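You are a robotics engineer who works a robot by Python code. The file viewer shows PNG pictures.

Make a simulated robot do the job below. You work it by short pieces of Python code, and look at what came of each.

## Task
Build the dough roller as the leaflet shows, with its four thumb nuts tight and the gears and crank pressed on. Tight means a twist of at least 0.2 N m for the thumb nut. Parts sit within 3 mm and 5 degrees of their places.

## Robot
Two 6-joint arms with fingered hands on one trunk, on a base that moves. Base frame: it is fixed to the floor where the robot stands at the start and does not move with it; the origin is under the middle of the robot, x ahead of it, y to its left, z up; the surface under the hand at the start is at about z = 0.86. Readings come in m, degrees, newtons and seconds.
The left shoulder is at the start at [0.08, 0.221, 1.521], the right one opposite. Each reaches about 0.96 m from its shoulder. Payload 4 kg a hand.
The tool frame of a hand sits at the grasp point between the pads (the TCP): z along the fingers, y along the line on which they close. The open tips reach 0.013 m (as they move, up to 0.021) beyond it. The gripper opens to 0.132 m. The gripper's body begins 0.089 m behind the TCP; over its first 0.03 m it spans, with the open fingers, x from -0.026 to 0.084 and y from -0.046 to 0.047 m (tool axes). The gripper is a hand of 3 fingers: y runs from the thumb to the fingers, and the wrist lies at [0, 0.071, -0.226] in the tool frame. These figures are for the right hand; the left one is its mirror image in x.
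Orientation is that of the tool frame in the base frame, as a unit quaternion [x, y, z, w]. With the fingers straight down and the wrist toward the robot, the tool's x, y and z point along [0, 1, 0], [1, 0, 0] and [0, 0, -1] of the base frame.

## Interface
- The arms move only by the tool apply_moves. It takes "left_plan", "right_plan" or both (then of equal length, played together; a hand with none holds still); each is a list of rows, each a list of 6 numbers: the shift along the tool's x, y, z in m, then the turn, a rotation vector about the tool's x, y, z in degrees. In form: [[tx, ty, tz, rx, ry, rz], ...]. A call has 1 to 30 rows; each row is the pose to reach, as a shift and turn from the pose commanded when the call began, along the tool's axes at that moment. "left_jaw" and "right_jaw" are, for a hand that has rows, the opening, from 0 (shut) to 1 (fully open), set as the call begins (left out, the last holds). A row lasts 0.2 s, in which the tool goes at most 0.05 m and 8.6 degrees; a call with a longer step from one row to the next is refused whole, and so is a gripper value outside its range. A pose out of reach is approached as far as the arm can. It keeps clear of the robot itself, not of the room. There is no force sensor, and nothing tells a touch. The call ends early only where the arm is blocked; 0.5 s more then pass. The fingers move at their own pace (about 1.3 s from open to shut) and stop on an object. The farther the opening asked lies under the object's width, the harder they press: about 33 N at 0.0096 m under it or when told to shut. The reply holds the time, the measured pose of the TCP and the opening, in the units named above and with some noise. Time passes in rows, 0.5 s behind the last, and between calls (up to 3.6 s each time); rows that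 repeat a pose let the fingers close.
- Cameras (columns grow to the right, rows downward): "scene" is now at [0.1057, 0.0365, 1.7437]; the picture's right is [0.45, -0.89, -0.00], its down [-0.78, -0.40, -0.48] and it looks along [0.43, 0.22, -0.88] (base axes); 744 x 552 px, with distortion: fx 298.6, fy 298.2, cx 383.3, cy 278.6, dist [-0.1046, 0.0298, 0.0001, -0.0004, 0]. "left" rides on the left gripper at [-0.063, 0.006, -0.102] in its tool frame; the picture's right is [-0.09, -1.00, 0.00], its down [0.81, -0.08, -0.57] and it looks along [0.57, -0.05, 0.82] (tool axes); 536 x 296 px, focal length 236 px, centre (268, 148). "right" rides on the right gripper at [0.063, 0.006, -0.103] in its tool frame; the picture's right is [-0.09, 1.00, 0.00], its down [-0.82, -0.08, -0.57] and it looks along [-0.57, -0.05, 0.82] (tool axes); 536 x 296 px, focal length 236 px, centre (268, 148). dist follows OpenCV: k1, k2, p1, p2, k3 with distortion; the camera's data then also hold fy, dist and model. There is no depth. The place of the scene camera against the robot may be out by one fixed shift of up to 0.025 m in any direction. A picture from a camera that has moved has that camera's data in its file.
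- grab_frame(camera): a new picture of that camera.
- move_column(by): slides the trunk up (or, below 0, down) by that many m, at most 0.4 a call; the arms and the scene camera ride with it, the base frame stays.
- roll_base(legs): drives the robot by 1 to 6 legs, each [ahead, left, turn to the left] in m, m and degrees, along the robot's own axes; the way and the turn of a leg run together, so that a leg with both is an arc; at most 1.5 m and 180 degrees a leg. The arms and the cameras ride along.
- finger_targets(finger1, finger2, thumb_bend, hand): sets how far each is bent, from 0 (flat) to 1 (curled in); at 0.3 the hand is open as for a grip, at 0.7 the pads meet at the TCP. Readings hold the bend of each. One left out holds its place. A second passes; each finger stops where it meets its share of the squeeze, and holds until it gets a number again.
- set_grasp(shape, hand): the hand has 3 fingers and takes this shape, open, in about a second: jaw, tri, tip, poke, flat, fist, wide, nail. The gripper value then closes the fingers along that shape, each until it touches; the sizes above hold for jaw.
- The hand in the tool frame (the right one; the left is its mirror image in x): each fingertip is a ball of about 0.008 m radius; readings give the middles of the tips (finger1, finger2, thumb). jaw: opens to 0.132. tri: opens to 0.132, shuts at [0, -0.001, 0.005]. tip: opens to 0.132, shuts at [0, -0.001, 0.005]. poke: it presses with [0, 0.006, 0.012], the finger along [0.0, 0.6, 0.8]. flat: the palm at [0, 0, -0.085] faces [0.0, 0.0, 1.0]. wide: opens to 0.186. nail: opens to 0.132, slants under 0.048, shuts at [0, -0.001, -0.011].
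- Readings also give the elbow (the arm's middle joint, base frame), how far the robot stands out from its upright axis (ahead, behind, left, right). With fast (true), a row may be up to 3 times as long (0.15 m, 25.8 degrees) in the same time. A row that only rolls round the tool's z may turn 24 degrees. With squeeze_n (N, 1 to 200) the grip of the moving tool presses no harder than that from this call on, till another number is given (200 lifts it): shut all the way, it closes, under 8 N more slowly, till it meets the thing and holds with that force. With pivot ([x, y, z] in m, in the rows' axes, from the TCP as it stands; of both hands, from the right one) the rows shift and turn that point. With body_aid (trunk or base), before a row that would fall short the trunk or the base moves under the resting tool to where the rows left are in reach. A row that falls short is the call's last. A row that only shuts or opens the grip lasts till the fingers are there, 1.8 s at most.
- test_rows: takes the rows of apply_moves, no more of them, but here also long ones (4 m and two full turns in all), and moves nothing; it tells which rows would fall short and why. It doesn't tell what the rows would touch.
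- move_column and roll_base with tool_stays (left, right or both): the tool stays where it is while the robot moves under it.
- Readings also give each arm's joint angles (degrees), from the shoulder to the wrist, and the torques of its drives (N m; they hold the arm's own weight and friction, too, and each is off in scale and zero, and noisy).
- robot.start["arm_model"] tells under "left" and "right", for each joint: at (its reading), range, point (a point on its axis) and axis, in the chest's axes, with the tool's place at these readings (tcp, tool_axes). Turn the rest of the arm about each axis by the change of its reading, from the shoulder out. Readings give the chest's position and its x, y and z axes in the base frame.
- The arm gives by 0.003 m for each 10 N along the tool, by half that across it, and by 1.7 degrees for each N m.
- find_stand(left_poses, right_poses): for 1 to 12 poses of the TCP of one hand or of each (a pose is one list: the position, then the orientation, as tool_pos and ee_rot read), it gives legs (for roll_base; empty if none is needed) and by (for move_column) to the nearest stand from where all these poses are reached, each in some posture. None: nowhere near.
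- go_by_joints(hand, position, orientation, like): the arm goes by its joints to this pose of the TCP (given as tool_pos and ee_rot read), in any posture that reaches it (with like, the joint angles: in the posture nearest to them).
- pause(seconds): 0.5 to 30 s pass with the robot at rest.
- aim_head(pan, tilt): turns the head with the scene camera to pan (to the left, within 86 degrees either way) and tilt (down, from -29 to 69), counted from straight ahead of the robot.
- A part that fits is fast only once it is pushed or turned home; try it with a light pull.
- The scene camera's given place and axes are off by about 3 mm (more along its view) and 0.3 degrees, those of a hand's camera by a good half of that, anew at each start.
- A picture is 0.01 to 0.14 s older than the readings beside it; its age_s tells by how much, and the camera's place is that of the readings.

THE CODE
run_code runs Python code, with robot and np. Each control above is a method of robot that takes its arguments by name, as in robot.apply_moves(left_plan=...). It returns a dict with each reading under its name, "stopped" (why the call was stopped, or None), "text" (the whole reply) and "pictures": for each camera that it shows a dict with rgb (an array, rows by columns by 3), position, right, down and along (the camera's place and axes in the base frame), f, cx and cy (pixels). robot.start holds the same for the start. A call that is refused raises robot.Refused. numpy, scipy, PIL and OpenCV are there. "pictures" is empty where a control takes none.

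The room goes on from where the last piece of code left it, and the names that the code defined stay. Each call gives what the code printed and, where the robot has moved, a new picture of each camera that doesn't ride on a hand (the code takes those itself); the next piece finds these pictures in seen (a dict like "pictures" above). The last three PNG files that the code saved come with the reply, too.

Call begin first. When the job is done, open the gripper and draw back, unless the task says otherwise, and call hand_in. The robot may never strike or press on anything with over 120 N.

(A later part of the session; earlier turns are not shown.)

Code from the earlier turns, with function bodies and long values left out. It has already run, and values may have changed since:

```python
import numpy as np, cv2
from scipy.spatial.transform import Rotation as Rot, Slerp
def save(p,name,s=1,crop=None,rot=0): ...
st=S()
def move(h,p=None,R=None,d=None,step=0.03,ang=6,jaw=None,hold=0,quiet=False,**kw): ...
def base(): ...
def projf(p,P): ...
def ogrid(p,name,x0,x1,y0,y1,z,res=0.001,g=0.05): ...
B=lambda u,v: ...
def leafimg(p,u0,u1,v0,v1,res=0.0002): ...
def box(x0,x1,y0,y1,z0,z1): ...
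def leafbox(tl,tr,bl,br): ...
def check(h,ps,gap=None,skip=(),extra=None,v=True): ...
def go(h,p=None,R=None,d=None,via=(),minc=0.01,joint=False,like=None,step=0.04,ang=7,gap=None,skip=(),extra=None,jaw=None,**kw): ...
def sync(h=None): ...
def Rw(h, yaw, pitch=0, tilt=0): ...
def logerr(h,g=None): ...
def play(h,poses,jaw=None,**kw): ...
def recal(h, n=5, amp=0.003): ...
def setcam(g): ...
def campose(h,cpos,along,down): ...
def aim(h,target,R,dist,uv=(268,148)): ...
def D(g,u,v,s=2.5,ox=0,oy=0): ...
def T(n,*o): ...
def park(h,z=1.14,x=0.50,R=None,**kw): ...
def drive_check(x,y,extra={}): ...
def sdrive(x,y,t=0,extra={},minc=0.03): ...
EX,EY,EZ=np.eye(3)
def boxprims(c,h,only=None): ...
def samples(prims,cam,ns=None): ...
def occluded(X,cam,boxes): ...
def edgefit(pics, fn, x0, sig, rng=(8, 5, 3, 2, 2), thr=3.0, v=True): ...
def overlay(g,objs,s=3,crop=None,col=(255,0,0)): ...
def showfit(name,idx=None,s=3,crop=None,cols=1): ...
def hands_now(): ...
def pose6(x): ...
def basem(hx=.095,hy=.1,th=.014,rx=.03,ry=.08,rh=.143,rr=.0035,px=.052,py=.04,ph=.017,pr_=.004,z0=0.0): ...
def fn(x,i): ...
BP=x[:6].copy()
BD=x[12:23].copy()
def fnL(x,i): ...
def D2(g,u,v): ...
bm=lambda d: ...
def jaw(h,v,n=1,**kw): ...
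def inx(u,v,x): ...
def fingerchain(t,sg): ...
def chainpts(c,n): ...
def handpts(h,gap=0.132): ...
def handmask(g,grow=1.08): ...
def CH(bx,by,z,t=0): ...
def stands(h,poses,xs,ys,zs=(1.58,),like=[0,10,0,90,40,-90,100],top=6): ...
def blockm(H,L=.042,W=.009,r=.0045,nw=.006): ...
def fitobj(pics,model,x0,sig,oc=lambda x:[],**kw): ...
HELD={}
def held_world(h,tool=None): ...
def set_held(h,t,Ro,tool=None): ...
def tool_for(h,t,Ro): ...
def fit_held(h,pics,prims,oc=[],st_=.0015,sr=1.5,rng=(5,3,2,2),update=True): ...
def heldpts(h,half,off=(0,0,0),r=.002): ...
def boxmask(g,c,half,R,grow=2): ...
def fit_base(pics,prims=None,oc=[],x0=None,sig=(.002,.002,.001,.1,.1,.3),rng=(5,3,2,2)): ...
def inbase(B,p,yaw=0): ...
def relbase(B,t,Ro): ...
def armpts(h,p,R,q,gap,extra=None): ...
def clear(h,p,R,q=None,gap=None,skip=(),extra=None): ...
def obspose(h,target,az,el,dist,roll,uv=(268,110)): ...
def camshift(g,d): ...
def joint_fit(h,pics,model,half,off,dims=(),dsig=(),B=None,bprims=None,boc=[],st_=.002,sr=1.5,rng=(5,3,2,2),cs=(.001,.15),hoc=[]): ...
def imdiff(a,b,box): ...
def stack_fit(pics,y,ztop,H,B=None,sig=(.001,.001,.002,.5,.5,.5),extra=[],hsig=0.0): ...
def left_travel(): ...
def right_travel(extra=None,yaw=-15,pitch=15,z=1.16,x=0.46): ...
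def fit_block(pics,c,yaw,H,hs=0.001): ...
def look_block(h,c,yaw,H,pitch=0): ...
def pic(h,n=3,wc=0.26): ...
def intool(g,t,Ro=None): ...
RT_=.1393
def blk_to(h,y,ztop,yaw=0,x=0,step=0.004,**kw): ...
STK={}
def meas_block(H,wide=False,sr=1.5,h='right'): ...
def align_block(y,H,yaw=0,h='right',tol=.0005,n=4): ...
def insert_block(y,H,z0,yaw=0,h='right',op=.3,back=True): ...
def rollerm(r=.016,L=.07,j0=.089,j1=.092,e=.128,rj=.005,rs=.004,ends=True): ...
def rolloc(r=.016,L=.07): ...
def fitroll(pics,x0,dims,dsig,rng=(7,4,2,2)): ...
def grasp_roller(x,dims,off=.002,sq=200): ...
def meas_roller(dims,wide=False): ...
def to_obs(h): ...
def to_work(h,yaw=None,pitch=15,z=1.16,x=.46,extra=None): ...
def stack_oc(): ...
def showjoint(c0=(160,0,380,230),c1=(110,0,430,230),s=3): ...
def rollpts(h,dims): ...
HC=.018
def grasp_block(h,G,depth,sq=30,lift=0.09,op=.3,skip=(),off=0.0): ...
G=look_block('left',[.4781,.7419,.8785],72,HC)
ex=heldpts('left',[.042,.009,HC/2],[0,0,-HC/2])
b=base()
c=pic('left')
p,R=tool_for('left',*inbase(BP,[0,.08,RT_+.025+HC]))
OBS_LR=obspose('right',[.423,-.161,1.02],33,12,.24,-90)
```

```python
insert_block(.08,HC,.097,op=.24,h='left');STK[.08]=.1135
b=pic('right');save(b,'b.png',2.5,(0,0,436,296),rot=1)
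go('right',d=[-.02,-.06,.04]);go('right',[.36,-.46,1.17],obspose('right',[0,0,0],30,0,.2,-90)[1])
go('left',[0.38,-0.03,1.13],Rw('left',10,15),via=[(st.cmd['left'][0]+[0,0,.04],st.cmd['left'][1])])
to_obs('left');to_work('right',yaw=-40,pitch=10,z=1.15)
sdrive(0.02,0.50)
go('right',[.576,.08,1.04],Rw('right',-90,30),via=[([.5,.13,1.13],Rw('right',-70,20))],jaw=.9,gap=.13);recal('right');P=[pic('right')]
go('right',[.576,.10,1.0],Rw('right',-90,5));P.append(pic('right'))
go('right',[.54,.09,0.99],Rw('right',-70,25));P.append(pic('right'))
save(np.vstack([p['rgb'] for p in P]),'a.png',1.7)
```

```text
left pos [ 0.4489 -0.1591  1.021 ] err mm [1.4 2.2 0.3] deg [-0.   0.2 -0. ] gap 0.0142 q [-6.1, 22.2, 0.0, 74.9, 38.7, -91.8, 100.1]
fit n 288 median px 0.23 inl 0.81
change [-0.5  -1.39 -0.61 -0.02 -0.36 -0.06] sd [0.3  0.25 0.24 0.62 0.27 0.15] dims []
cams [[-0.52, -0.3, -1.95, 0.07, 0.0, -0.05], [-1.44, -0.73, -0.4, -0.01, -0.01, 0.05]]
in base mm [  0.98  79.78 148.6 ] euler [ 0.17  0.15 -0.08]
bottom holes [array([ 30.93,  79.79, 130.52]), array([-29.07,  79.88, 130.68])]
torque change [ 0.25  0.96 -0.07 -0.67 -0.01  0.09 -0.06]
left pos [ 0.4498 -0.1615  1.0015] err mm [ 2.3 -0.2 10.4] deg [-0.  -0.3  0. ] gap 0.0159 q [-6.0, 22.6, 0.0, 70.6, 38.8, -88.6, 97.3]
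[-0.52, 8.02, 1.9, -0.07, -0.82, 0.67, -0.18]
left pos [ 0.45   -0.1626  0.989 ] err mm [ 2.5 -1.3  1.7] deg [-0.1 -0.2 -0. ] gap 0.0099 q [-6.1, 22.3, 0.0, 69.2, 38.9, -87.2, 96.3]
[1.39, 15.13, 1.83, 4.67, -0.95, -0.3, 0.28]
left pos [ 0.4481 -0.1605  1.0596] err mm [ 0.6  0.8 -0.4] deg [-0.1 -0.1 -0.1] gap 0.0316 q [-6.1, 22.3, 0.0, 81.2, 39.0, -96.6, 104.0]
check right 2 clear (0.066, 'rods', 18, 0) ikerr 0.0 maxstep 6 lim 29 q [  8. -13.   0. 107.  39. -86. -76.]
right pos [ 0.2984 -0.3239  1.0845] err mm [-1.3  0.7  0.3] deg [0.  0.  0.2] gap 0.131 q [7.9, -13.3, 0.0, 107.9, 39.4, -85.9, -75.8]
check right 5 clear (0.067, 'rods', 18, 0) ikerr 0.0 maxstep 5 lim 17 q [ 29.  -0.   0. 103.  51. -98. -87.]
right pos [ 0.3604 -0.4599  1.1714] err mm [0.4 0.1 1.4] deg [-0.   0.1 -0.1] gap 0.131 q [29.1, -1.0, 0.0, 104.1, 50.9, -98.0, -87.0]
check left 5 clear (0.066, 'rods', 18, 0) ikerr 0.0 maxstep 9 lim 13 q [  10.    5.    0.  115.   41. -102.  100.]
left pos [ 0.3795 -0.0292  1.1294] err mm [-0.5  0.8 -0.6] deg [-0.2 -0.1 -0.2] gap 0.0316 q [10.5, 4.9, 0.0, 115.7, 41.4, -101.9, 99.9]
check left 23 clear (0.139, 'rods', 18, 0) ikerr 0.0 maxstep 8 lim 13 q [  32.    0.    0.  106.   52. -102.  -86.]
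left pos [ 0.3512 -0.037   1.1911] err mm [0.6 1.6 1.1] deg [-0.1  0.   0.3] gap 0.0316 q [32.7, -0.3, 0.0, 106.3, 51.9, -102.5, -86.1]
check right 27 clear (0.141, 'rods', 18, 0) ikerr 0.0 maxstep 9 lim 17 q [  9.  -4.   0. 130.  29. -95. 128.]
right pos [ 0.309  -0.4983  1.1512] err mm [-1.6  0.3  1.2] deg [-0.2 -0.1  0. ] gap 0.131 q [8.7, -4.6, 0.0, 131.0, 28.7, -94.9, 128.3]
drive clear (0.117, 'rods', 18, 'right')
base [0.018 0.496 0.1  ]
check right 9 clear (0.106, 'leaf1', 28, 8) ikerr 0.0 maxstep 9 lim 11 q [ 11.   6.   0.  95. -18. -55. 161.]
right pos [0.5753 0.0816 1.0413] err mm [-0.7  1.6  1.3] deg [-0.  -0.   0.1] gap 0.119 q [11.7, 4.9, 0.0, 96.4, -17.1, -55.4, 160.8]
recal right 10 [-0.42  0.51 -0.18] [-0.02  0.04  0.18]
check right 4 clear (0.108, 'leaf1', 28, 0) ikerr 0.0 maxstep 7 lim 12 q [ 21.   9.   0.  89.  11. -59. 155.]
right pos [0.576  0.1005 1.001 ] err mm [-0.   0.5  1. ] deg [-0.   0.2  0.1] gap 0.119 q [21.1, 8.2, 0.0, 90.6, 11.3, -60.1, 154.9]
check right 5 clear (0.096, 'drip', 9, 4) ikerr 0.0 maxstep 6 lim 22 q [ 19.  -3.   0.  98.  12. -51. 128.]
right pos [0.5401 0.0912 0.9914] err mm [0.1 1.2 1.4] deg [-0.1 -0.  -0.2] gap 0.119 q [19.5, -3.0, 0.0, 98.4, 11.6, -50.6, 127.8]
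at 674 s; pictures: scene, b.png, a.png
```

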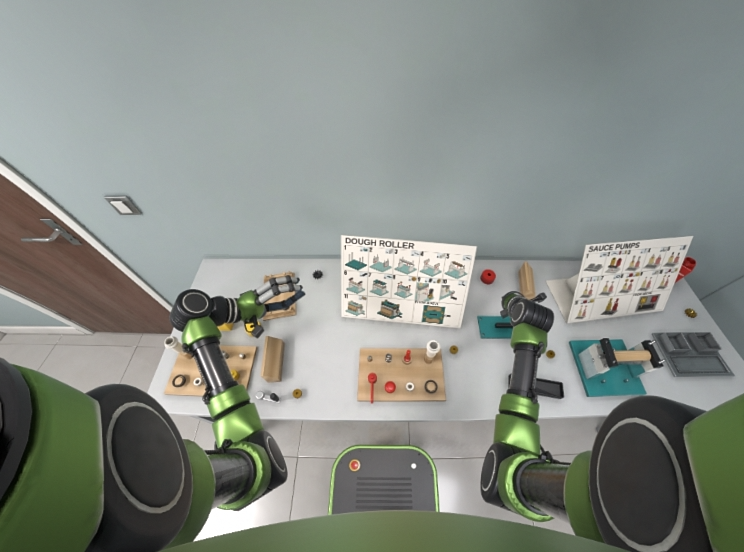

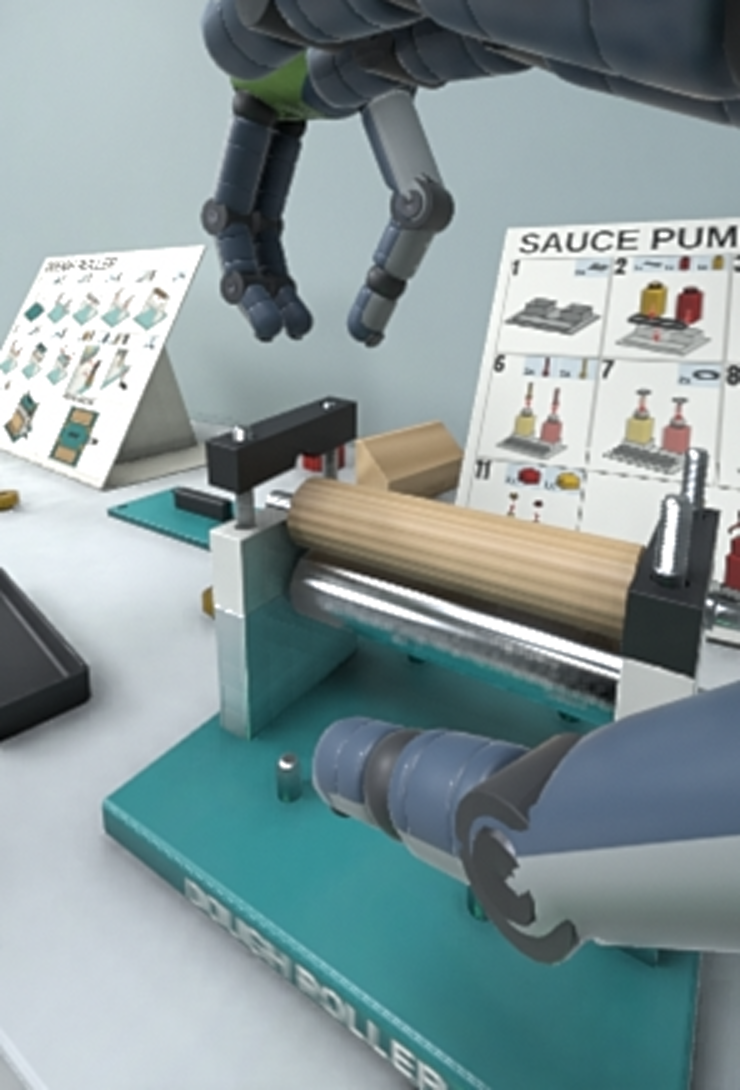

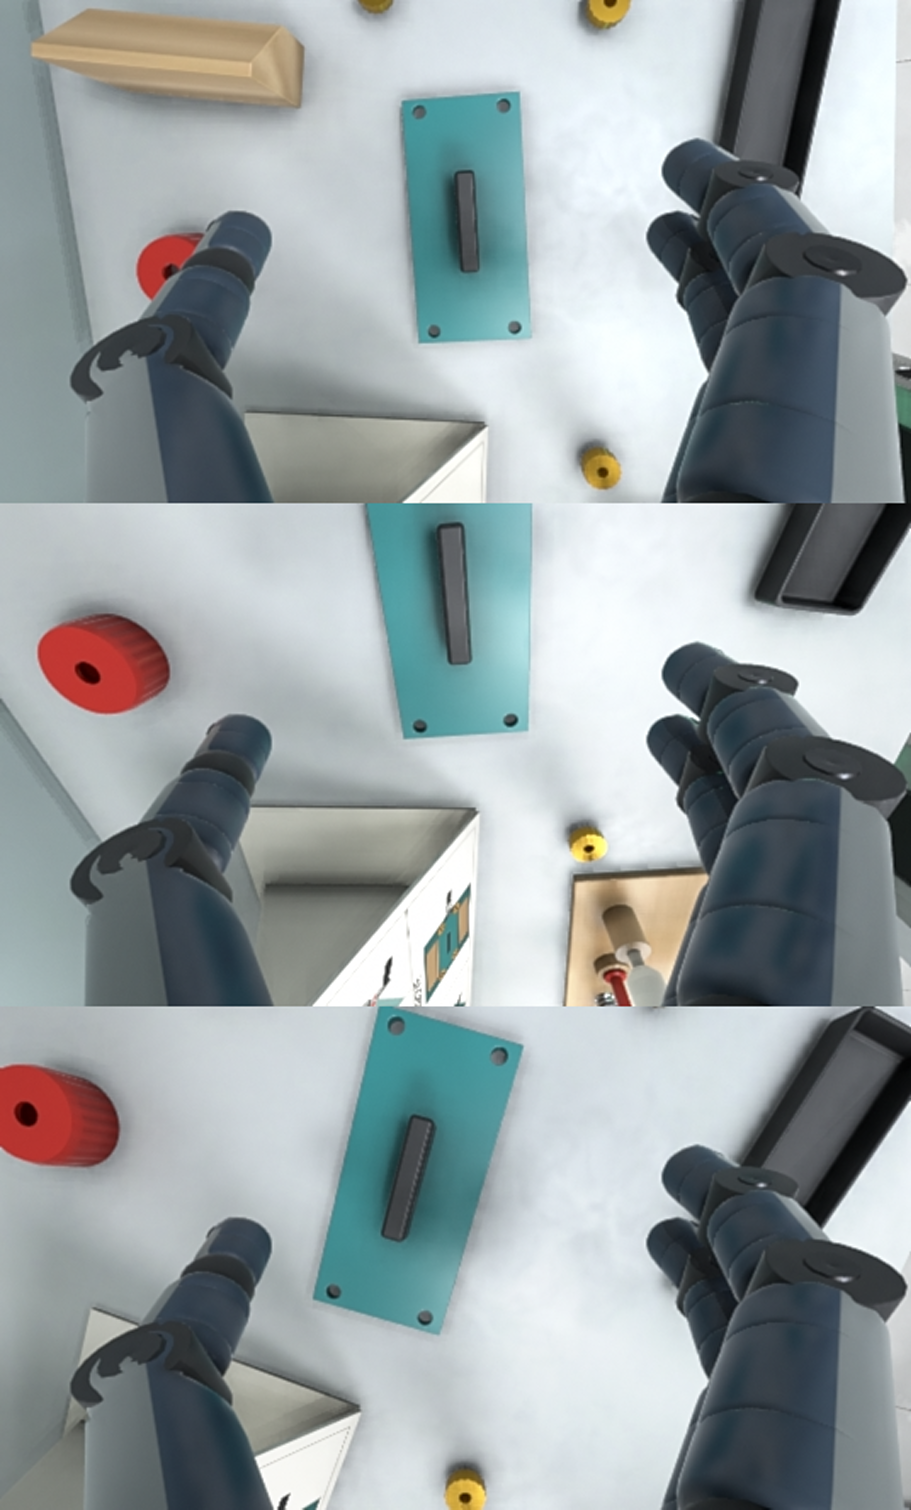

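```python
PP=P;STK[.08]=.0955
right_travel(yaw=-30,pitch=10,z=1.14)
sdrive(-0.16,-0.15)
go('right',[.423,-.161,1.06],Rw('right',0,15),jaw=.5,gap=.12)
OBS_L=obspose('left',[.423,-.161,1.0],-40,10,.23,90)
go('left',*OBS_L,via=[(OBS_L[0]+[-.04,.05,.05],OBS_L[1])],jaw=1,gap=.132)
go('right',[.413,-.161,1.045],Rw('right',0,25),minc=.005)
a=pic('right',5);b=pic('left',5)
def free_block(pics,y,ztop,H,sig=(.001,.001,.002,1,1,1)):
    RB,tB=pose6(BP)
    def fn(x,i):
        g=camshift(pics[i],x[6+6*i:12+6*i]);R=RB*Rot.from_rotvec(np.radians(x[3:6]));t=tB+RB.apply(x[:3])
        return g,[(blockm(H,r=.0048),R,t,[]),(basem(*BD),RB,tB,[([0,y,ztop-H/2],[.044,.011,H/2+.001])]+stack_oc())]
    x=edgefit(pics,fn,np.r_[0,y,ztop,0,0,0,np.zeros(6*len(pics))],np.r_[sig,np.tile([.001]*3+[.12]*3,len(pics))],rng=(7,4,2,2))
    print('block in base',(x[:3]*1e3).round(2),x[3:6].round(2),(x[6:].reshape(-1,6)*[1e3,1e3,1e3,1,1,1]).round(2).tolist());return x
x=free_block([a,b],.08,.137,HC)
save(a,'a.png',5,(190,30,350,230));save(b,'b.png',5,(190,20,370,200),rot=-1)
```

```text
check right 10 clear (0.105, 'leaf1', 18, 4) ikerr 0.0 maxstep 6 lim 17 q [ 11.  -3.   0. 127.  35. -98. 119.]
right pos [0.479  0.2586 1.1416] err mm [0.9 2.5 1.6] deg [-0.1 -0.1 -0.3] gap 0.119 q [11.1, -4.0, 0.0, 128.6, 34.7, -98.5, 119.0]
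drive clear (0.107, 'rods', 18, 'right')
base [-0.1611 -0.1452 -0.1   ]
check right 7 clear (0.024, 'rods', 9, 6) ikerr 0.0 maxstep 7 lim 20 q [-17.  14.   0.  91.  35. -81. 103.]
right pos [ 0.423  -0.1644  1.0615] err mm [ 0.  -3.4  1.5] deg [-0.3 -0.2 -0.4] gap 0.0652 q [-16.5, 13.2, 0.0, 93.1, 34.2, -81.1, 103.3]
check left 7 clear (0.025, 'other', 9, 6) ikerr 0.0 maxstep 5 lim 14 q [  9.   4.   0.  78.  42. -81. -90.]
left pos [ 0.3603 -0.0723  1.0182] err mm [-0.9 -2.  -0.1] deg [ 0.  -0.  -0.1] gap 0.1316 q [8.6, 2.9, 0.0, 79.2, 42.5, -80.4, -90.5]
check right 2 clear (0.007, 'rods', 9, 1) ikerr 0.0 maxstep 6 lim 39 q [-18.   7.   0.  96.  33. -70.  97.]
right pos [ 0.4139 -0.1657  1.0464] err mm [ 0.9 -4.7  1.4] deg [-0.1  0.1 -0.1] gap 0.0652 q [-18.1, 6.0, 0.0, 97.6, 32.7, -70.7, 97.0]
fit n 497 median px 0.25 inl 0.79
block in base [ -0.56  79.84 137.87] [ 0.47 -2.83 -0.02] [[0.14, -0.04, 0.8, -0.0, 0.02, -0.06], [-0.31, -1.6, -1.3, -0.05, 0.14, -0.01]]
at 685 s; pictures: scene, a.png, b.png
```

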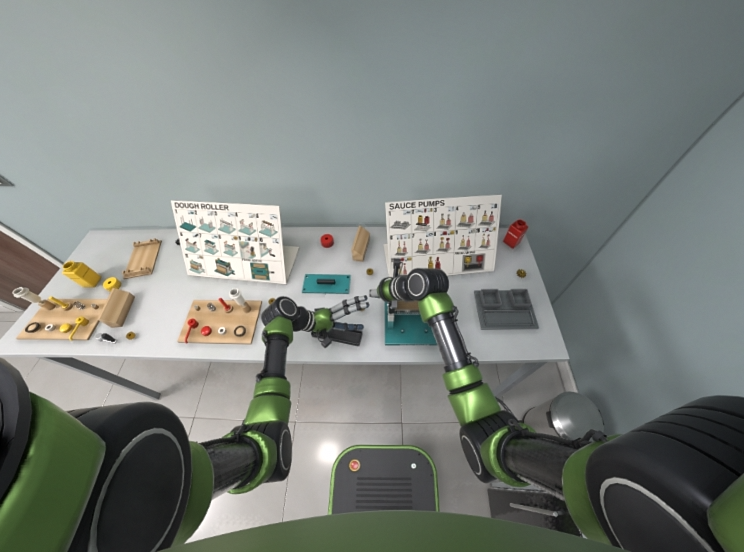

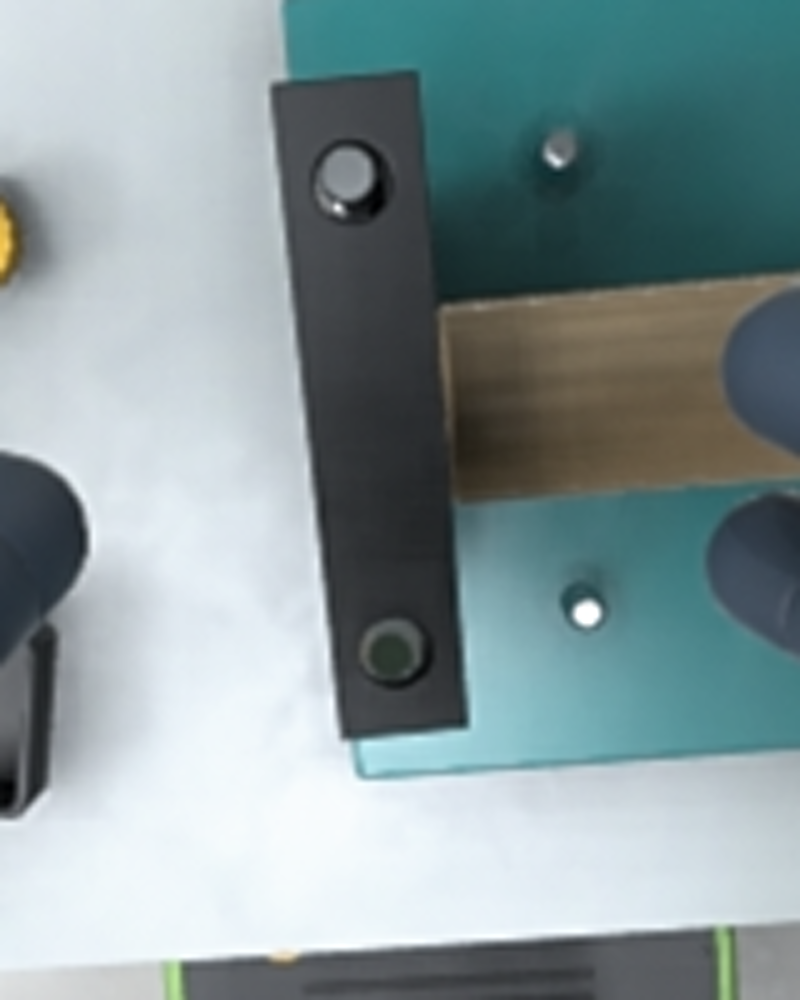

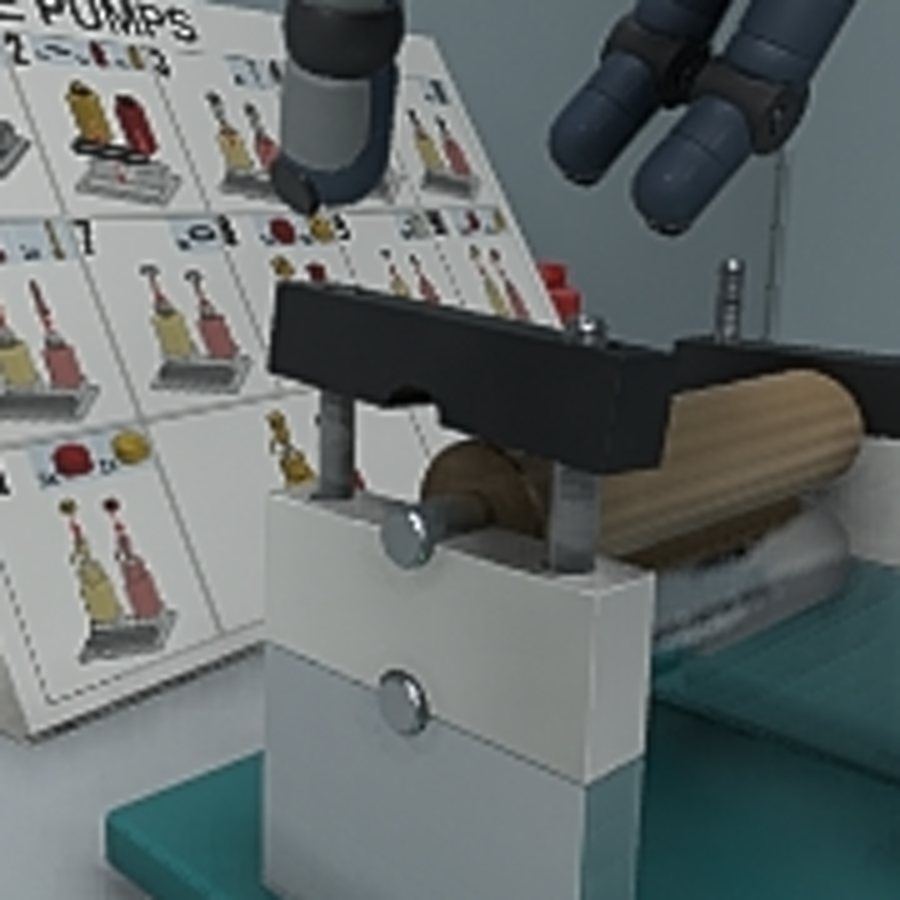

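```python
al=b['along'].copy();al[2]=0;move('left',d=-al*.025,quiet=True)
RB,tB=pose6(BP);tc=tB+RB.apply(x[:3]);Rc_=RB*Rot.from_rotvec(np.radians(x[3:6]))
HELD['right']=(np.array([0,0,-.003]),Rot.from_euler('x',180,degrees=True))
p,R=tool_for('right',tc,Rc_)
go('right',p+[0,0,.035],R,jaw=.3,gap=.04,skip=('rods',));recal('right',4)
move('right',p,R,step=.008,hold=1)
a=pic('right');HELD['right']=intool(a,tc,Rc_)
fit_held('right',[a],blockm(HC,r=.0048),sr=.5,rng=(6,4,2,2));d=HELD['right'][0]-[0,0,-.003];print(d*1e3)
move('right',d=R.apply(d),hold=1);jaw('right',0,squeeze_n=15);print(st.r['right_finger_gap'])
HELD['right']=(np.array([0,0,-.003]),HELD['right'][1])
t,Ro,hl=meas_block(HC,True);set_held('right',t,Ro)
blk_to('right',.08,.143,step=.002)
t,Ro,hl=meas_block(HC,True);showjoint()
```

```text
check right 4 clear (0.041, 'other', 22, 0) ikerr 0.0 maxstep 5 lim 28 q [-15.  21.   0.  80.  38. -87. 106.]
right pos [ 0.4228 -0.1638  1.0471] err mm [ 0.6 -2.3  2.2] deg [ 0.1 -0.1 -0.1] gap 0.0398 q [-14.5, 20.0, 0.0, 82.0, 38.4, -87.9, 106.6]
recal right 8 [ 0.26 -4.03  1.64] [-0.08 -0.19 -0.01]
right pos [ 0.4217 -0.161   1.0089] err mm [-0.5  0.5 -1. ] deg [-0.1 -0.2 -0. ] gap 0.0399 q [-15.0, 20.1, 0.0, 75.9, 38.5, -82.9, 103.2]
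fit n 84 median px 0.22 inl 0.71
held change mm [-0.87  0.35  0.73] deg [ 0.21 -0.35  0.16] sd [0.16 0.05 0.35 0.48 0.32 0.1 ]
[-0.7983  0.9345  0.338 ]
right pos [ 0.4207 -0.1627  1.0109] err mm [-0.7 -0.3  1.4] deg [-0.1 -0.2 -0. ] gap 0.0399 q [-15.0, 19.9, 0.0, 76.2, 38.5, -82.9, 103.2]
0.0002
fit n 252 median px 0.28 inl 0.70
change [-0.6  -1.45 -0.6  -0.23  1.77 -0.33] sd [0.28 0.2  0.29 1.24 0.3  0.2 ] dims []
cams [[0.82, 0.83, -0.59, 0.06, 0.0, -0.0], [-0.48, -1.57, -0.88, 0.01, 0.12, -0.03]]
in base mm [ -2.53  77.16 137.7 ] euler [ 0.41 -1.41 -0.17]
bottom holes [array([ 27.91,  77.2 , 120.44]), array([-32.08,  77.38, 118.96])]
right pos [ 0.4239 -0.1603  1.0166] err mm [ 0.  -0.7  1.9] deg [ 0.3 -0.2 -0.3] gap 0.0002 q [-15.0, 21.3, 0.0, 74.9, 38.7, -84.2, 104.3]
fit n 238 median px 0.30 inl 0.68
change [-0.62  0.57  0.38  0.05 -1.2   1.6 ] sd [0.36 0.32 0.32 1.15 0.31 0.22] dims []
cams [[0.18, 0.3, -0.26, 0.02, 0.01, -0.05], [-0.42, -1.48, -0.8, -0.01, 0.15, -0.04]]
in base mm [ -0.48  80.46 144.11] euler [ 0.34 -1.37  1.38]
bottom holes [array([ 29.93,  81.29, 126.83]), array([-30.03,  79.85, 125.4 ])]
at 696 s; pictures: scene, a.png
```

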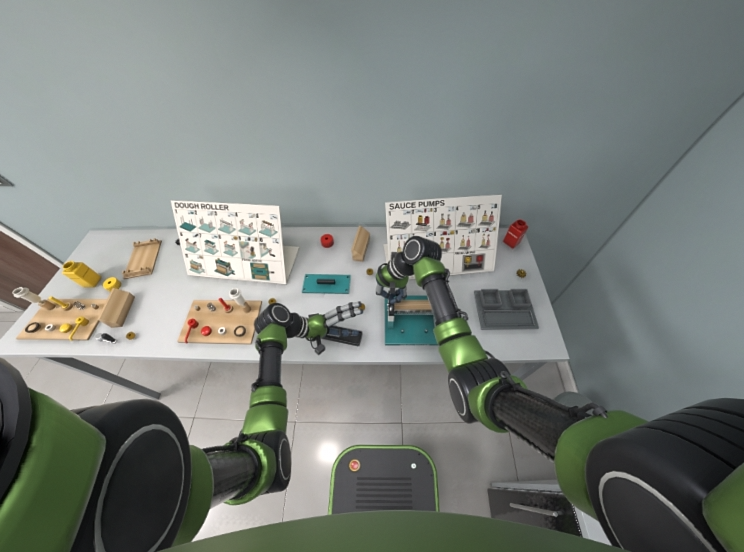

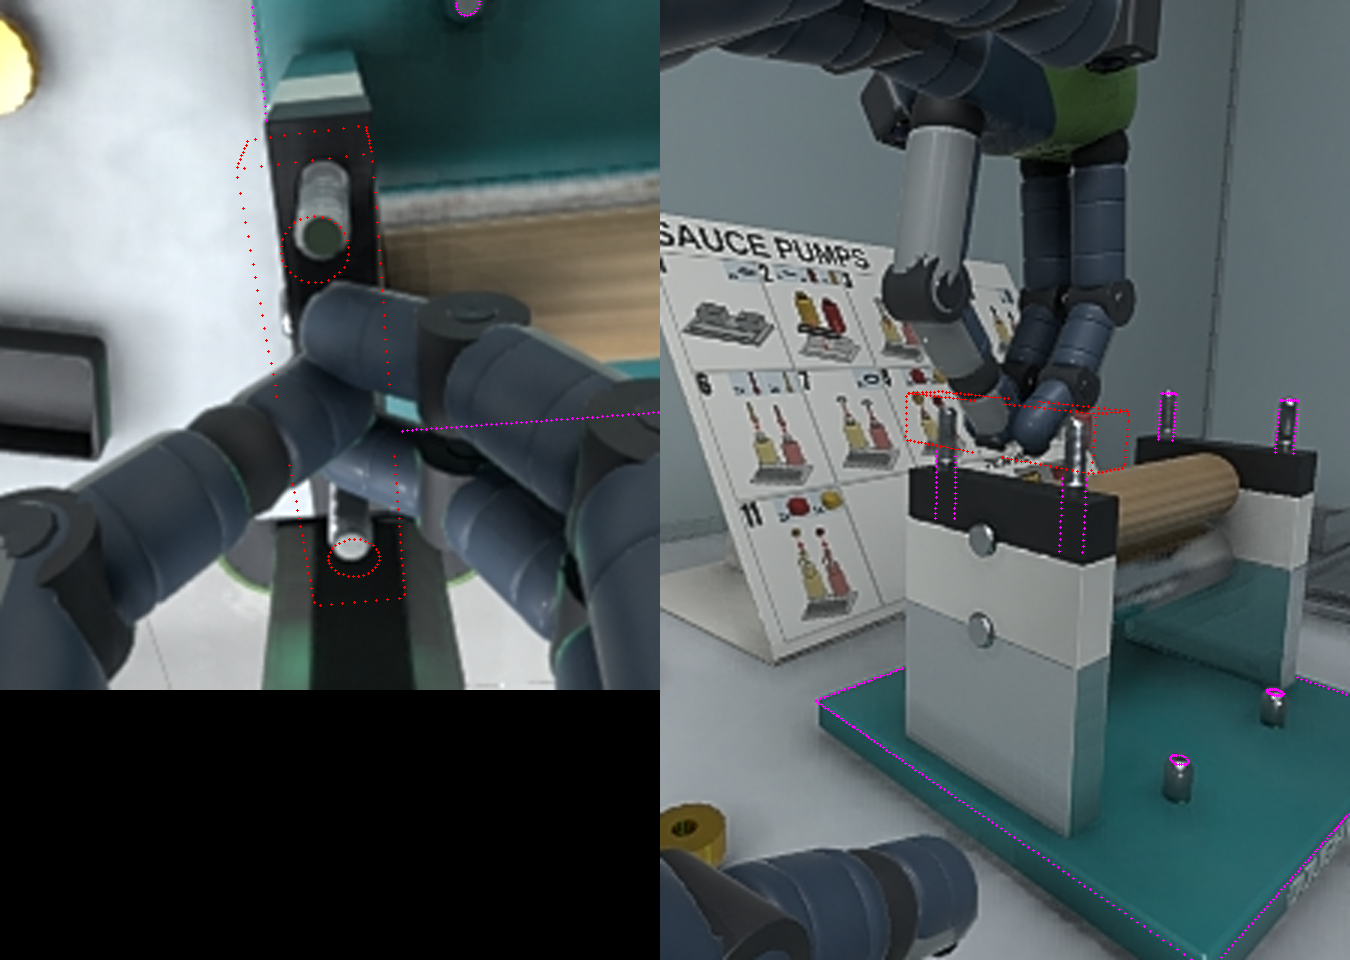

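```python
jaw('right',.3);move('right',d=[0,0,.04],step=.02);go('right',[.423,-.22,1.08],Rw('right',0,28),jaw=1,gap=.132)
STK[.08]=.0955;STK[-.08]=.0955;a=pic('right');b=pic('left')
free_block([a,b],.08,.1135,HC);free_block([a,b],-.08,.1135,HC);showjoint((100,0,436,296),(110,0,446,296),2)
STK[.08]=.1135;STK[-.08]=.1135
src21=r'''
def platem(L=.089,W=.042,th=.006,r=.0048,hl=.033,hw=.006,hh=.016,hx=.08):
    P=boxprims([0,0,-th/2],[L,W,th/2]);P=[('sil',)+p[1:] for p in P if abs(p[1][2]-p[2][2])<1e-9]
    P+=[('circ',[a*hx,b*.03,0],EZ,r) for a in(-1,1) for b in(-1,1)]
    P+=[('sil',)+p[1:] for p in boxprims([0,0,hh/2],[hl,hw,hh/2])]
    return P
def plateoc(hl=.033,hw=.006,hh=.016): return [([0,0,hh/2],[hl,hw,hh/2])]
'''
open('h21.py','w').write(src21);exec(src21)
def fn(x,i): return camshift(PP[i],x[13+6*i:19+6*i]),[(platem(*x[6:13]),*pose6(x),plateoc(*x[10:13]))]
x=edgefit(PP,fn,np.r_[.576,.086,.8665,0,0,-91,.089,.042,.006,.0048,.033,.006,.016,np.zeros(18)],np.r_[.003,.003,.001,0,0,2,.002,.001,0,.0005,.003,.001,.004,np.tile([.0006]*3+[.06]*3,3)],rng=(7,4,3,2,2))
print(x[:13].round(4),st.fit['sd'][:13].round(4));GP=x[:13];showfit('b.png',[0,2],3,(170,0,340,220),2)
```

```text
right pos [ 0.4229 -0.1598  1.0556] err mm [-1.  -0.2  0.9] deg [ 0.3 -0.2 -0.3] gap 0.0382 q [-15.1, 21.6, 0.0, 81.2, 38.4, -89.2, 108.4]
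check right 4 clear (0.026, 'rods', 9, 0) ikerr 0.0 maxstep 6 lim 28 q [-10.   5.   0. 103.  36. -77.  92.]
right pos [ 0.4245 -0.2195  1.0792] err mm [ 1.5  0.5 -0.8] deg [ 0.2  0.1 -0.3] gap 0.1317 q [-10.6, 4.6, 0.0, 103.9, 35.9, -76.4, 92.1]
fit n 614 median px 0.24 inl 0.81
block in base [  0.26  80.38 115.56] [-0.38 -0.01  0.  ] [[-0.73, -0.37, 0.79, 0.07, 0.0, -0.04], [-0.05, -1.59, -1.22, -0.02, 0.13, -0.03]]
fit n 593 median px 0.26 inl 0.80
block in base [  0.32 -80.45 115.99] [0.42 0.14 0.12] [[-0.88, -0.04, 0.8, 0.02, -0.02, -0.02], [0.1, -1.67, -1.03, 0.04, 0.14, -0.04]]
fit n 601 median px 0.14 inl 0.91
[  0.5754   0.0813   0.8668   0.       0.     -90.6975   0.0889   0.042    0.006    0.0047   0.0358   0.0065   0.0098] [0.0004 0.0004 0.0004 0.     0.     0.0546 0.0001 0.0001 0.     0.0001 0.0003 0.0001 0.0011]
at 700 s; pictures: scene, a.png, b.png
```

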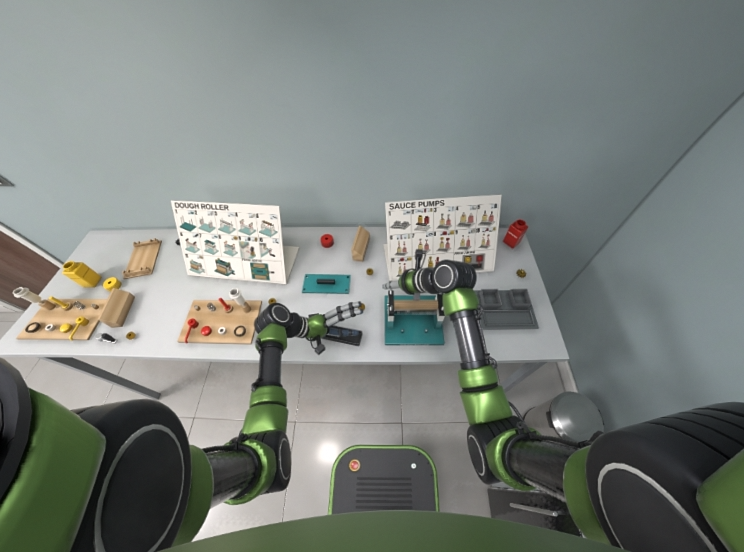

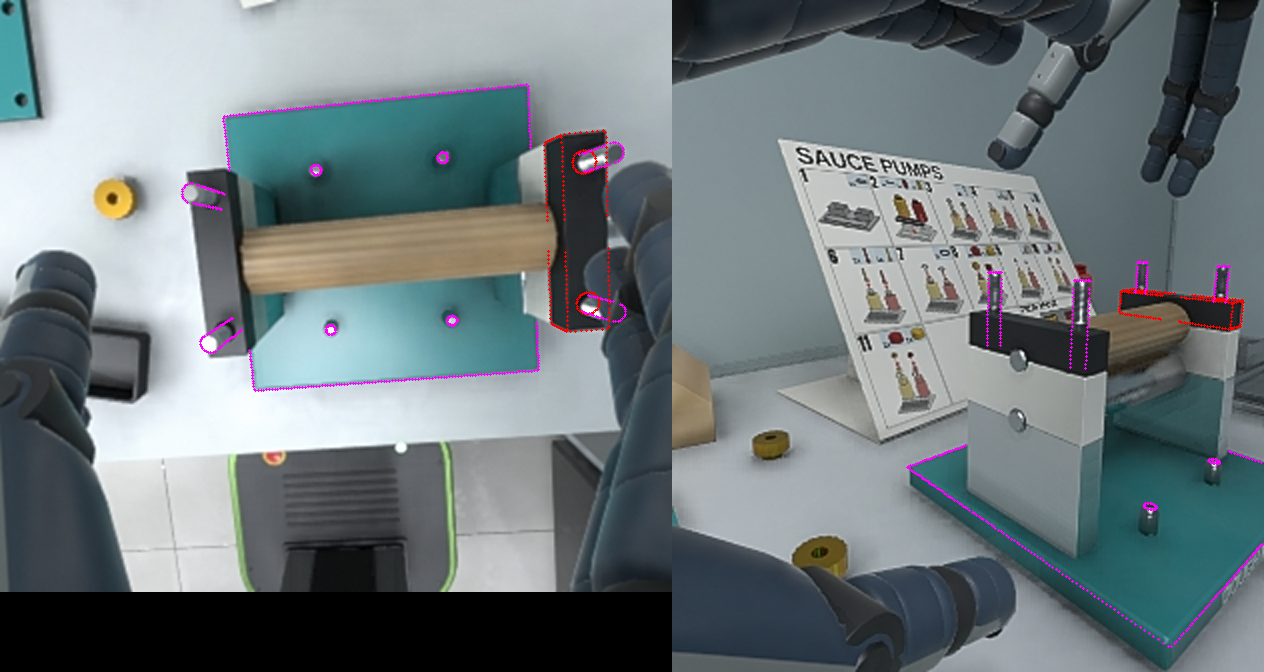

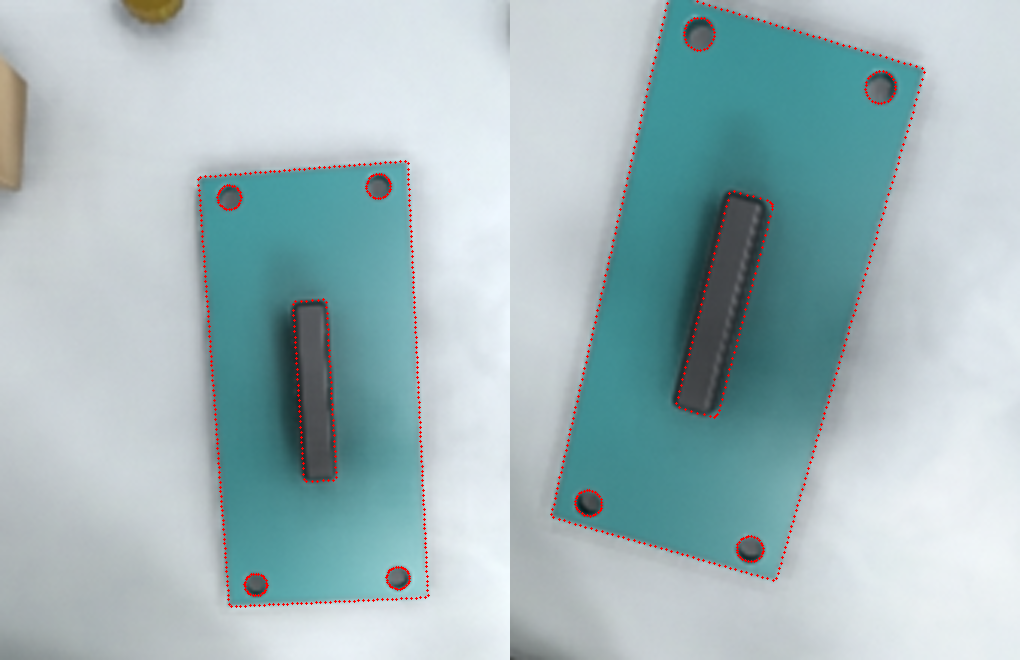

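```python
STK[.08]=.1155;STK[-.08]=.1155
left_travel();right_travel(yaw=-40,pitch=10,z=1.15)
sdrive(0.02,0.50)
go('right',[.576,.09,1.0],Rw('right',-90,10),via=[([.5,.13,1.13],Rw('right',-70,20))],jaw=.8,gap=.13);recal('right');P=[pic('right')]
go('right',[.60,.09,0.96],Rw('right',-60,15));P.append(pic('right'))
go('right',[.576,.075,0.94],Rw('right',-90,0));P.append(pic('right'))
PP=P
def fn(x,i): return camshift(PP[i],x[13+6*i:19+6*i]),[(platem(*x[6:13]),*pose6(x),plateoc(*x[10:13]))]
x=edgefit(PP,fn,np.r_[GP[:10],.035,.006,.018,np.zeros(18)],np.r_[.002,.002,.001,0,0,1,0,0,0,0,.001,.0005,.003,np.tile([.0006]*3+[.06]*3,3)],rng=(7,4,3,2,2))
print(x[:13].round(4),st.fit['sd'][:13].round(4));GP=x[:13];showfit('b.png',[1,2],3,(150,0,400,220),2)
```

```text
check left 7 clear (0.071, 'drip', 18, 0) ikerr 0.0 maxstep 4 lim 13 q [  32.    0.    0.  105.   52. -102.  -86.]
left pos [0.3355 0.0728 1.1886] err mm [-3.4 -2.  -1.4] deg [ 0.4  0.  -0.2] gap 0.1316 q [32.0, -0.9, 0.0, 107.3, 51.4, -102.4, -86.0]
check right 8 clear (0.061, 'rods', 9, 0) ikerr 0.0 maxstep 6 lim 17 q [  9.  -4.   0. 130.  29. -95. 128.]
right pos [ 0.2975 -0.3844  1.149 ] err mm [-1.4  0.9 -1. ] deg [ 0.6 -0.2 -0.1] gap 0.1317 q [9.4, -4.6, 0.0, 130.8, 29.8, -94.8, 127.9]
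drive clear (0.098, 'rpump', 18, 'left')
base [0.0229 0.5002 0.2   ]
check right 9 clear (0.107, 'leaf1', 18, 6) ikerr 0.0 maxstep 10 lim 17 q [ 20.   8.   0.  90.   6. -58. 155.]
right pos [0.5781 0.0902 0.9992] err mm [ 2.1  0.2 -0.8] deg [ 0.   0.2 -0.2] gap 0.1044 q [20.0, 7.5, 0.0, 90.9, 6.2, -57.8, 155.2]
recal right 10 [ 0.47  0.57 -0.45] [-0.24  0.15 -0.24]
check right 5 clear (0.082, 'table', 9, 4) ikerr 0.0 maxstep 9 lim 25 q [ 23.  10.   0.  80.  28. -57. 113.]
right pos [0.6008 0.09   0.9606] err mm [0.8 0.  0.6] deg [ 0.1 -0.2  0.2] gap 0.1044 q [23.1, 9.5, 0.0, 81.0, 28.4, -57.5, 112.7]
check right 5 clear (0.065, 'table', 0, 4) ikerr 0.0 maxstep 7 lim 26 q [ 27.  12.   0.  75.  21. -53. 146.]
right pos [0.5758 0.0755 0.9405] err mm [-0.2  0.5  0.5] deg [ 0.2 -0.   0.2] gap 0.1044 q [26.7, 11.3, 0.0, 76.6, 21.5, -53.0, 145.5]
fit n 536 median px 0.15 inl 0.95
[  0.5754   0.0812   0.867    0.       0.     -90.7613   0.0889   0.042    0.006    0.0047   0.0345   0.0067   0.0178] [0.0004 0.0004 0.0004 0.     0.     0.0535 0.     0.     0.     0.     0.0002 0.0001 0.0006]
at 716 s; pictures: scene, b.png
```

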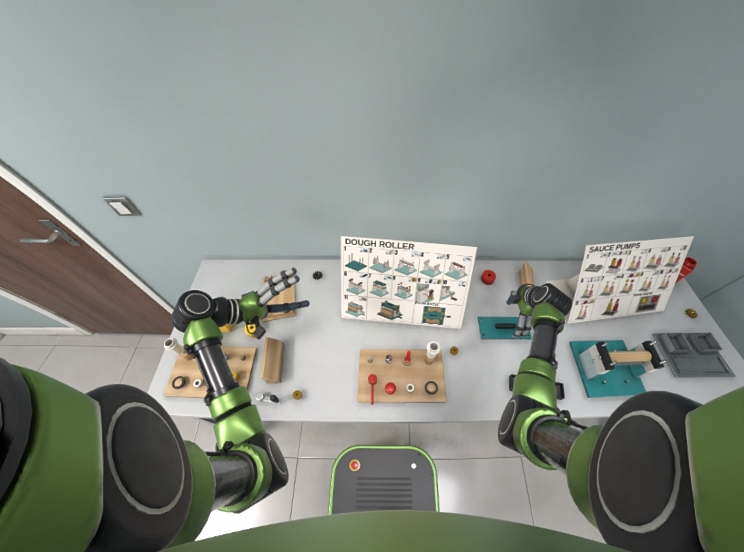

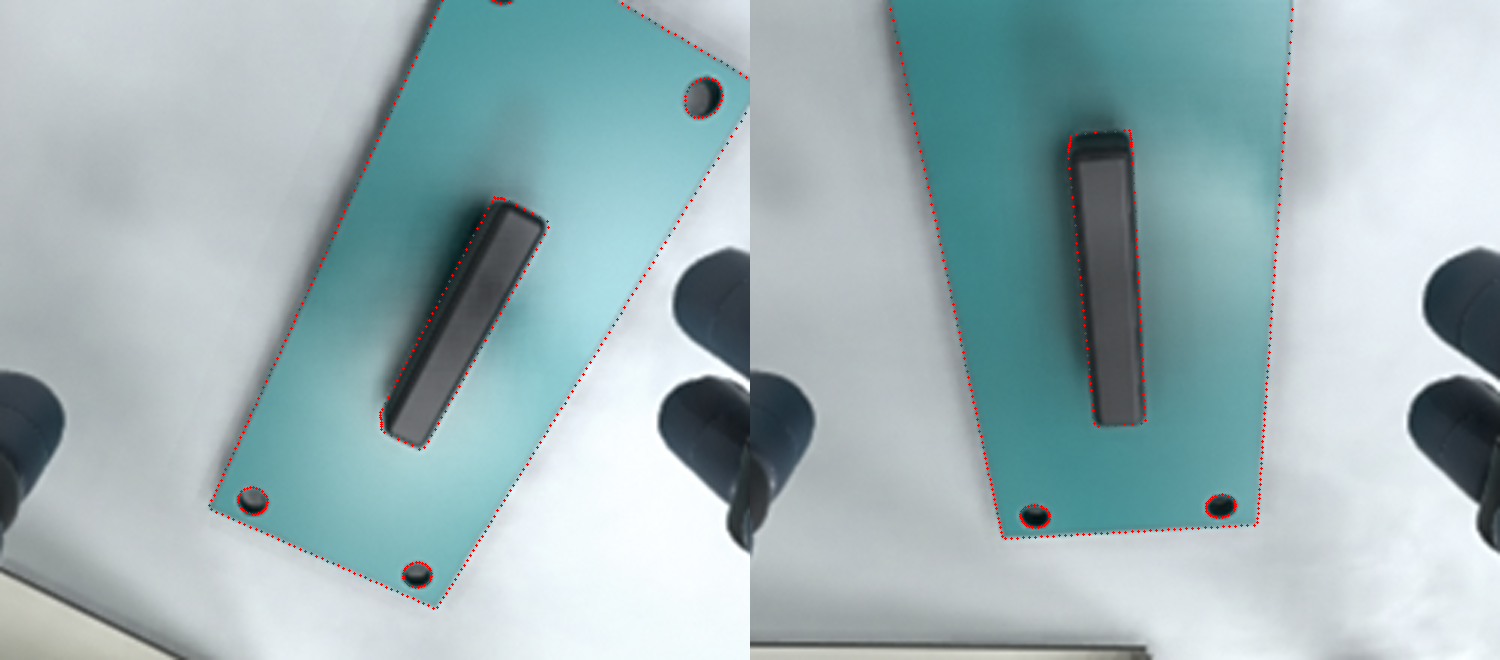

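```python
PD=list(GP[6:13]);R=Rw('right',GP[5],0);c=GP[:3]
go('right',c+[0,0,.05],R,jaw=.27,gap=.04);go('right',c+[0,0,.018],R,step=.01,minc=0);a=pic('right')
HELD['right']=intool(a,c,pose6(GP)[0]);fit_held('right',[a],platem(*PD),plateoc(*PD[4:]),sr=.3,rng=(6,4,2,2))
d=HELD['right'][0]-[0,0,.0155];print(d*1e3);assert np.linalg.norm(d)<.006
move('right',d=R.apply(d),hold=1);jaw('right',0,squeeze_n=25);print(st.r['right_finger_gap'],st.r['right_fingertips']);assert st.r['right_finger_gap']>.008
HELD['right']=(np.array([0,0,.0155]),HELD['right'][1])
move('right',d=[0,0,.02],step=.007,quiet=True);move('right',d=[0,0,.08],step=.02);c=pic('right')
fit_held('right',[c],platem(*PD),plateoc(*PD[4:]),sr=2,rng=(8,5,3,2,2));showfit('b.png',None,2)
ex=heldpts('right',[.089,.042,.003],[0,0,-.003])
go('right',[.53,.12,1.10],Rw('right',-80,0),extra=ex)
sdrive(-0.07,0.18,extra={'right':ex})
p,R=tool_for('right',*inbase(BP,[0,0,RT_+.03],-90))
go('right',p+[0,0,.02],R,extra=ex);go('right',p,R,extra=ex)
OBS_M=obspose('left',[.423,-.225,1.01],-35,22,.28,90)
go('left',*OBS_M,via=[(OBS_M[0]+[0,.08,.06],OBS_M[1])],jaw=1,gap=.132)
src22=r'''
def meas_plate(wide=False):
    a=pic('right');b=pic('left');st.pp=(a,b)
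    t,Ro=joint_fit('right',[a,b],lambda d:platem(*PD),[.089,.042,.003],[0,0,-.003],st_=.002,sr=1.5 if wide else .7,rng=(9,6,4,2,2) if wide else (6,3,2,2),boc=stack_oc(),cs=(.001,.12),hoc=plateoc(*PD[4:]))
    E=[relbase(BP,t+Ro.apply([s*.08,k*.03,-.006]),Ro)[0] for s in(1,-1) for k in(1,-1)];print('holes',[(e*1e3).round(1).tolist() for e in E])
    e=max(np.hypot(abs(x[0])-.03,abs(x[1])-.08) for x in E);print('err',round(e*1e3,2));return t,Ro,E,e
'''
open('h22.py','w').write(src22);exec(src22)
t,Ro,E,e=meas_plate(True);showjoint((60,0,480,296),(100,0,440,296),2)
```

```text
check right 1 clear (0.042, 'table', 0, 0) ikerr 0.0 maxstep 5 lim 26 q [ 26.  12.   0.  71.  21. -48. 146.]
right pos [0.5753 0.0813 0.9175] err mm [-0.   0.1  0.5] deg [0.2 0.1 0.4] gap 0.0673 q [26.0, 11.4, 0.0, 72.6, 21.8, -49.0, 145.2]
check right 4 clear (0.01, 'table', 0, 3) ikerr 0.0 maxstep 3 lim 27 q [ 26.  14.   0.  64.  24. -43. 142.]
right pos [0.5751 0.0819 0.8857] err mm [-0.3  0.7  0.7] deg [0.2 0.1 0.4] gap 0.0362 q [25.9, 12.9, 0.0, 65.1, 24.0, -43.4, 142.0]
fit n 142 median px 0.16 inl 0.92
held change mm [-0.29  0.    0.1 ] deg [-0.05  0.01  0.07] sd [0.16 0.04 0.15 0.12 0.1  0.06]
[ 0.0988 -0.5157  2.8817]
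right pos [0.5767 0.0811 0.8817] err mm [ 0.8 -0.  -0.4] deg [ 0.2 -0.   0.4] gap 0.0366 q [25.9, 13.2, 0.0, 64.1, 24.2, -42.8, 141.7]
0.0113 [[0.0117, 0.0122, 0.0059], [-0.0121, 0.0128, 0.0053], [0.0, -0.0119, 0.0028]]
right pos [0.5758 0.0813 0.9827] err mm [-0.1  0.2  0.6] deg [0.2 0.1 0.4] gap 0.0114 q [26.1, 10.3, 0.0, 85.1, 19.0, -59.7, 150.0]
fit n 122 median px 0.16 inl 0.84
held change mm [-0.04  0.1  -0.27] deg [2.94 0.4  0.48] sd [0.15 0.05 0.13 0.15 0.1  0.06]
check right 4 clear (0.051, 'leaf1', 39, 0) ikerr 0.0 maxstep 7 lim 22 q [ 25.   6.   0. 110.  22. -82. 149.]
right pos [0.5304 0.1189 1.1007] err mm [ 0.4 -1.1  0.7] deg [ 0.2 -0.1  0.2] gap 0.0115 q [25.7, 5.5, 0.0, 111.0, 22.6, -82.8, 148.2]
drive clear (0.054, 'rods', 52, 'right')
base [-0.0773  0.1773 -0.5   ]
check right 2 clear (0.036, 'rods', 51, 1) ikerr 0.0 maxstep 3 lim 19 q [ 28.   7.   0. 106.  17. -80. 153.]
right pos [ 0.4232 -0.2442  1.0784] err mm [-0.7 -2.8 -1. ] deg [0.1 0.2 0.4] gap 0.0114 q [28.7, 7.0, 0.0, 105.9, 17.4, -80.1, 152.4]
check right 1 clear (0.016, 'rods', 51, 0) ikerr 0.0 maxstep 3 lim 20 q [ 28.   6.   0. 103.  17. -77. 152.]
right pos [ 0.424  -0.2427  1.0577] err mm [ 0.1 -1.3 -1.7] deg [0.2 0.2 0.4] gap 0.0114 q [28.6, 6.3, 0.0, 103.3, 17.5, -77.0, 151.6]
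check left 15 clear (0.079, 'rods', 18, 14) ikerr 0.0 maxstep 7 lim 15 q [-49.   6.   0.  90.  18. -68. -20.]
left pos [ 0.3248 -0.1157  1.0676] err mm [-0.9 -5.  -0.8] deg [-0.1 -0.2 -0.1] gap 0.1316 q [-50.3, 6.0, 0.0, 89.6, 17.4, -67.4, -19.7]
fit n 439 median px 0.32 inl 0.74
change [-2.38 -1.46  1.15 -0.3   0.48 -0.31] sd [0.56 0.5  0.34 0.14 0.1  0.12] dims []
cams [[-2.48, -1.48, 1.28, -0.09, -0.01, 0.06], [0.5, -5.23, -0.04, -0.19, 0.21, -0.1]]
in base mm [ -1.85  -4.21 168.39] euler [ -0.43   0.65 -89.87]
holes [[28.3, -84.1, 161.3], [-31.7, -84.2, 161.7], [27.9, 75.9, 163.1], [-32.1, 75.8, 163.5]]
err 4.7
at 734 s; pictures: scene, b.png, a.png
```

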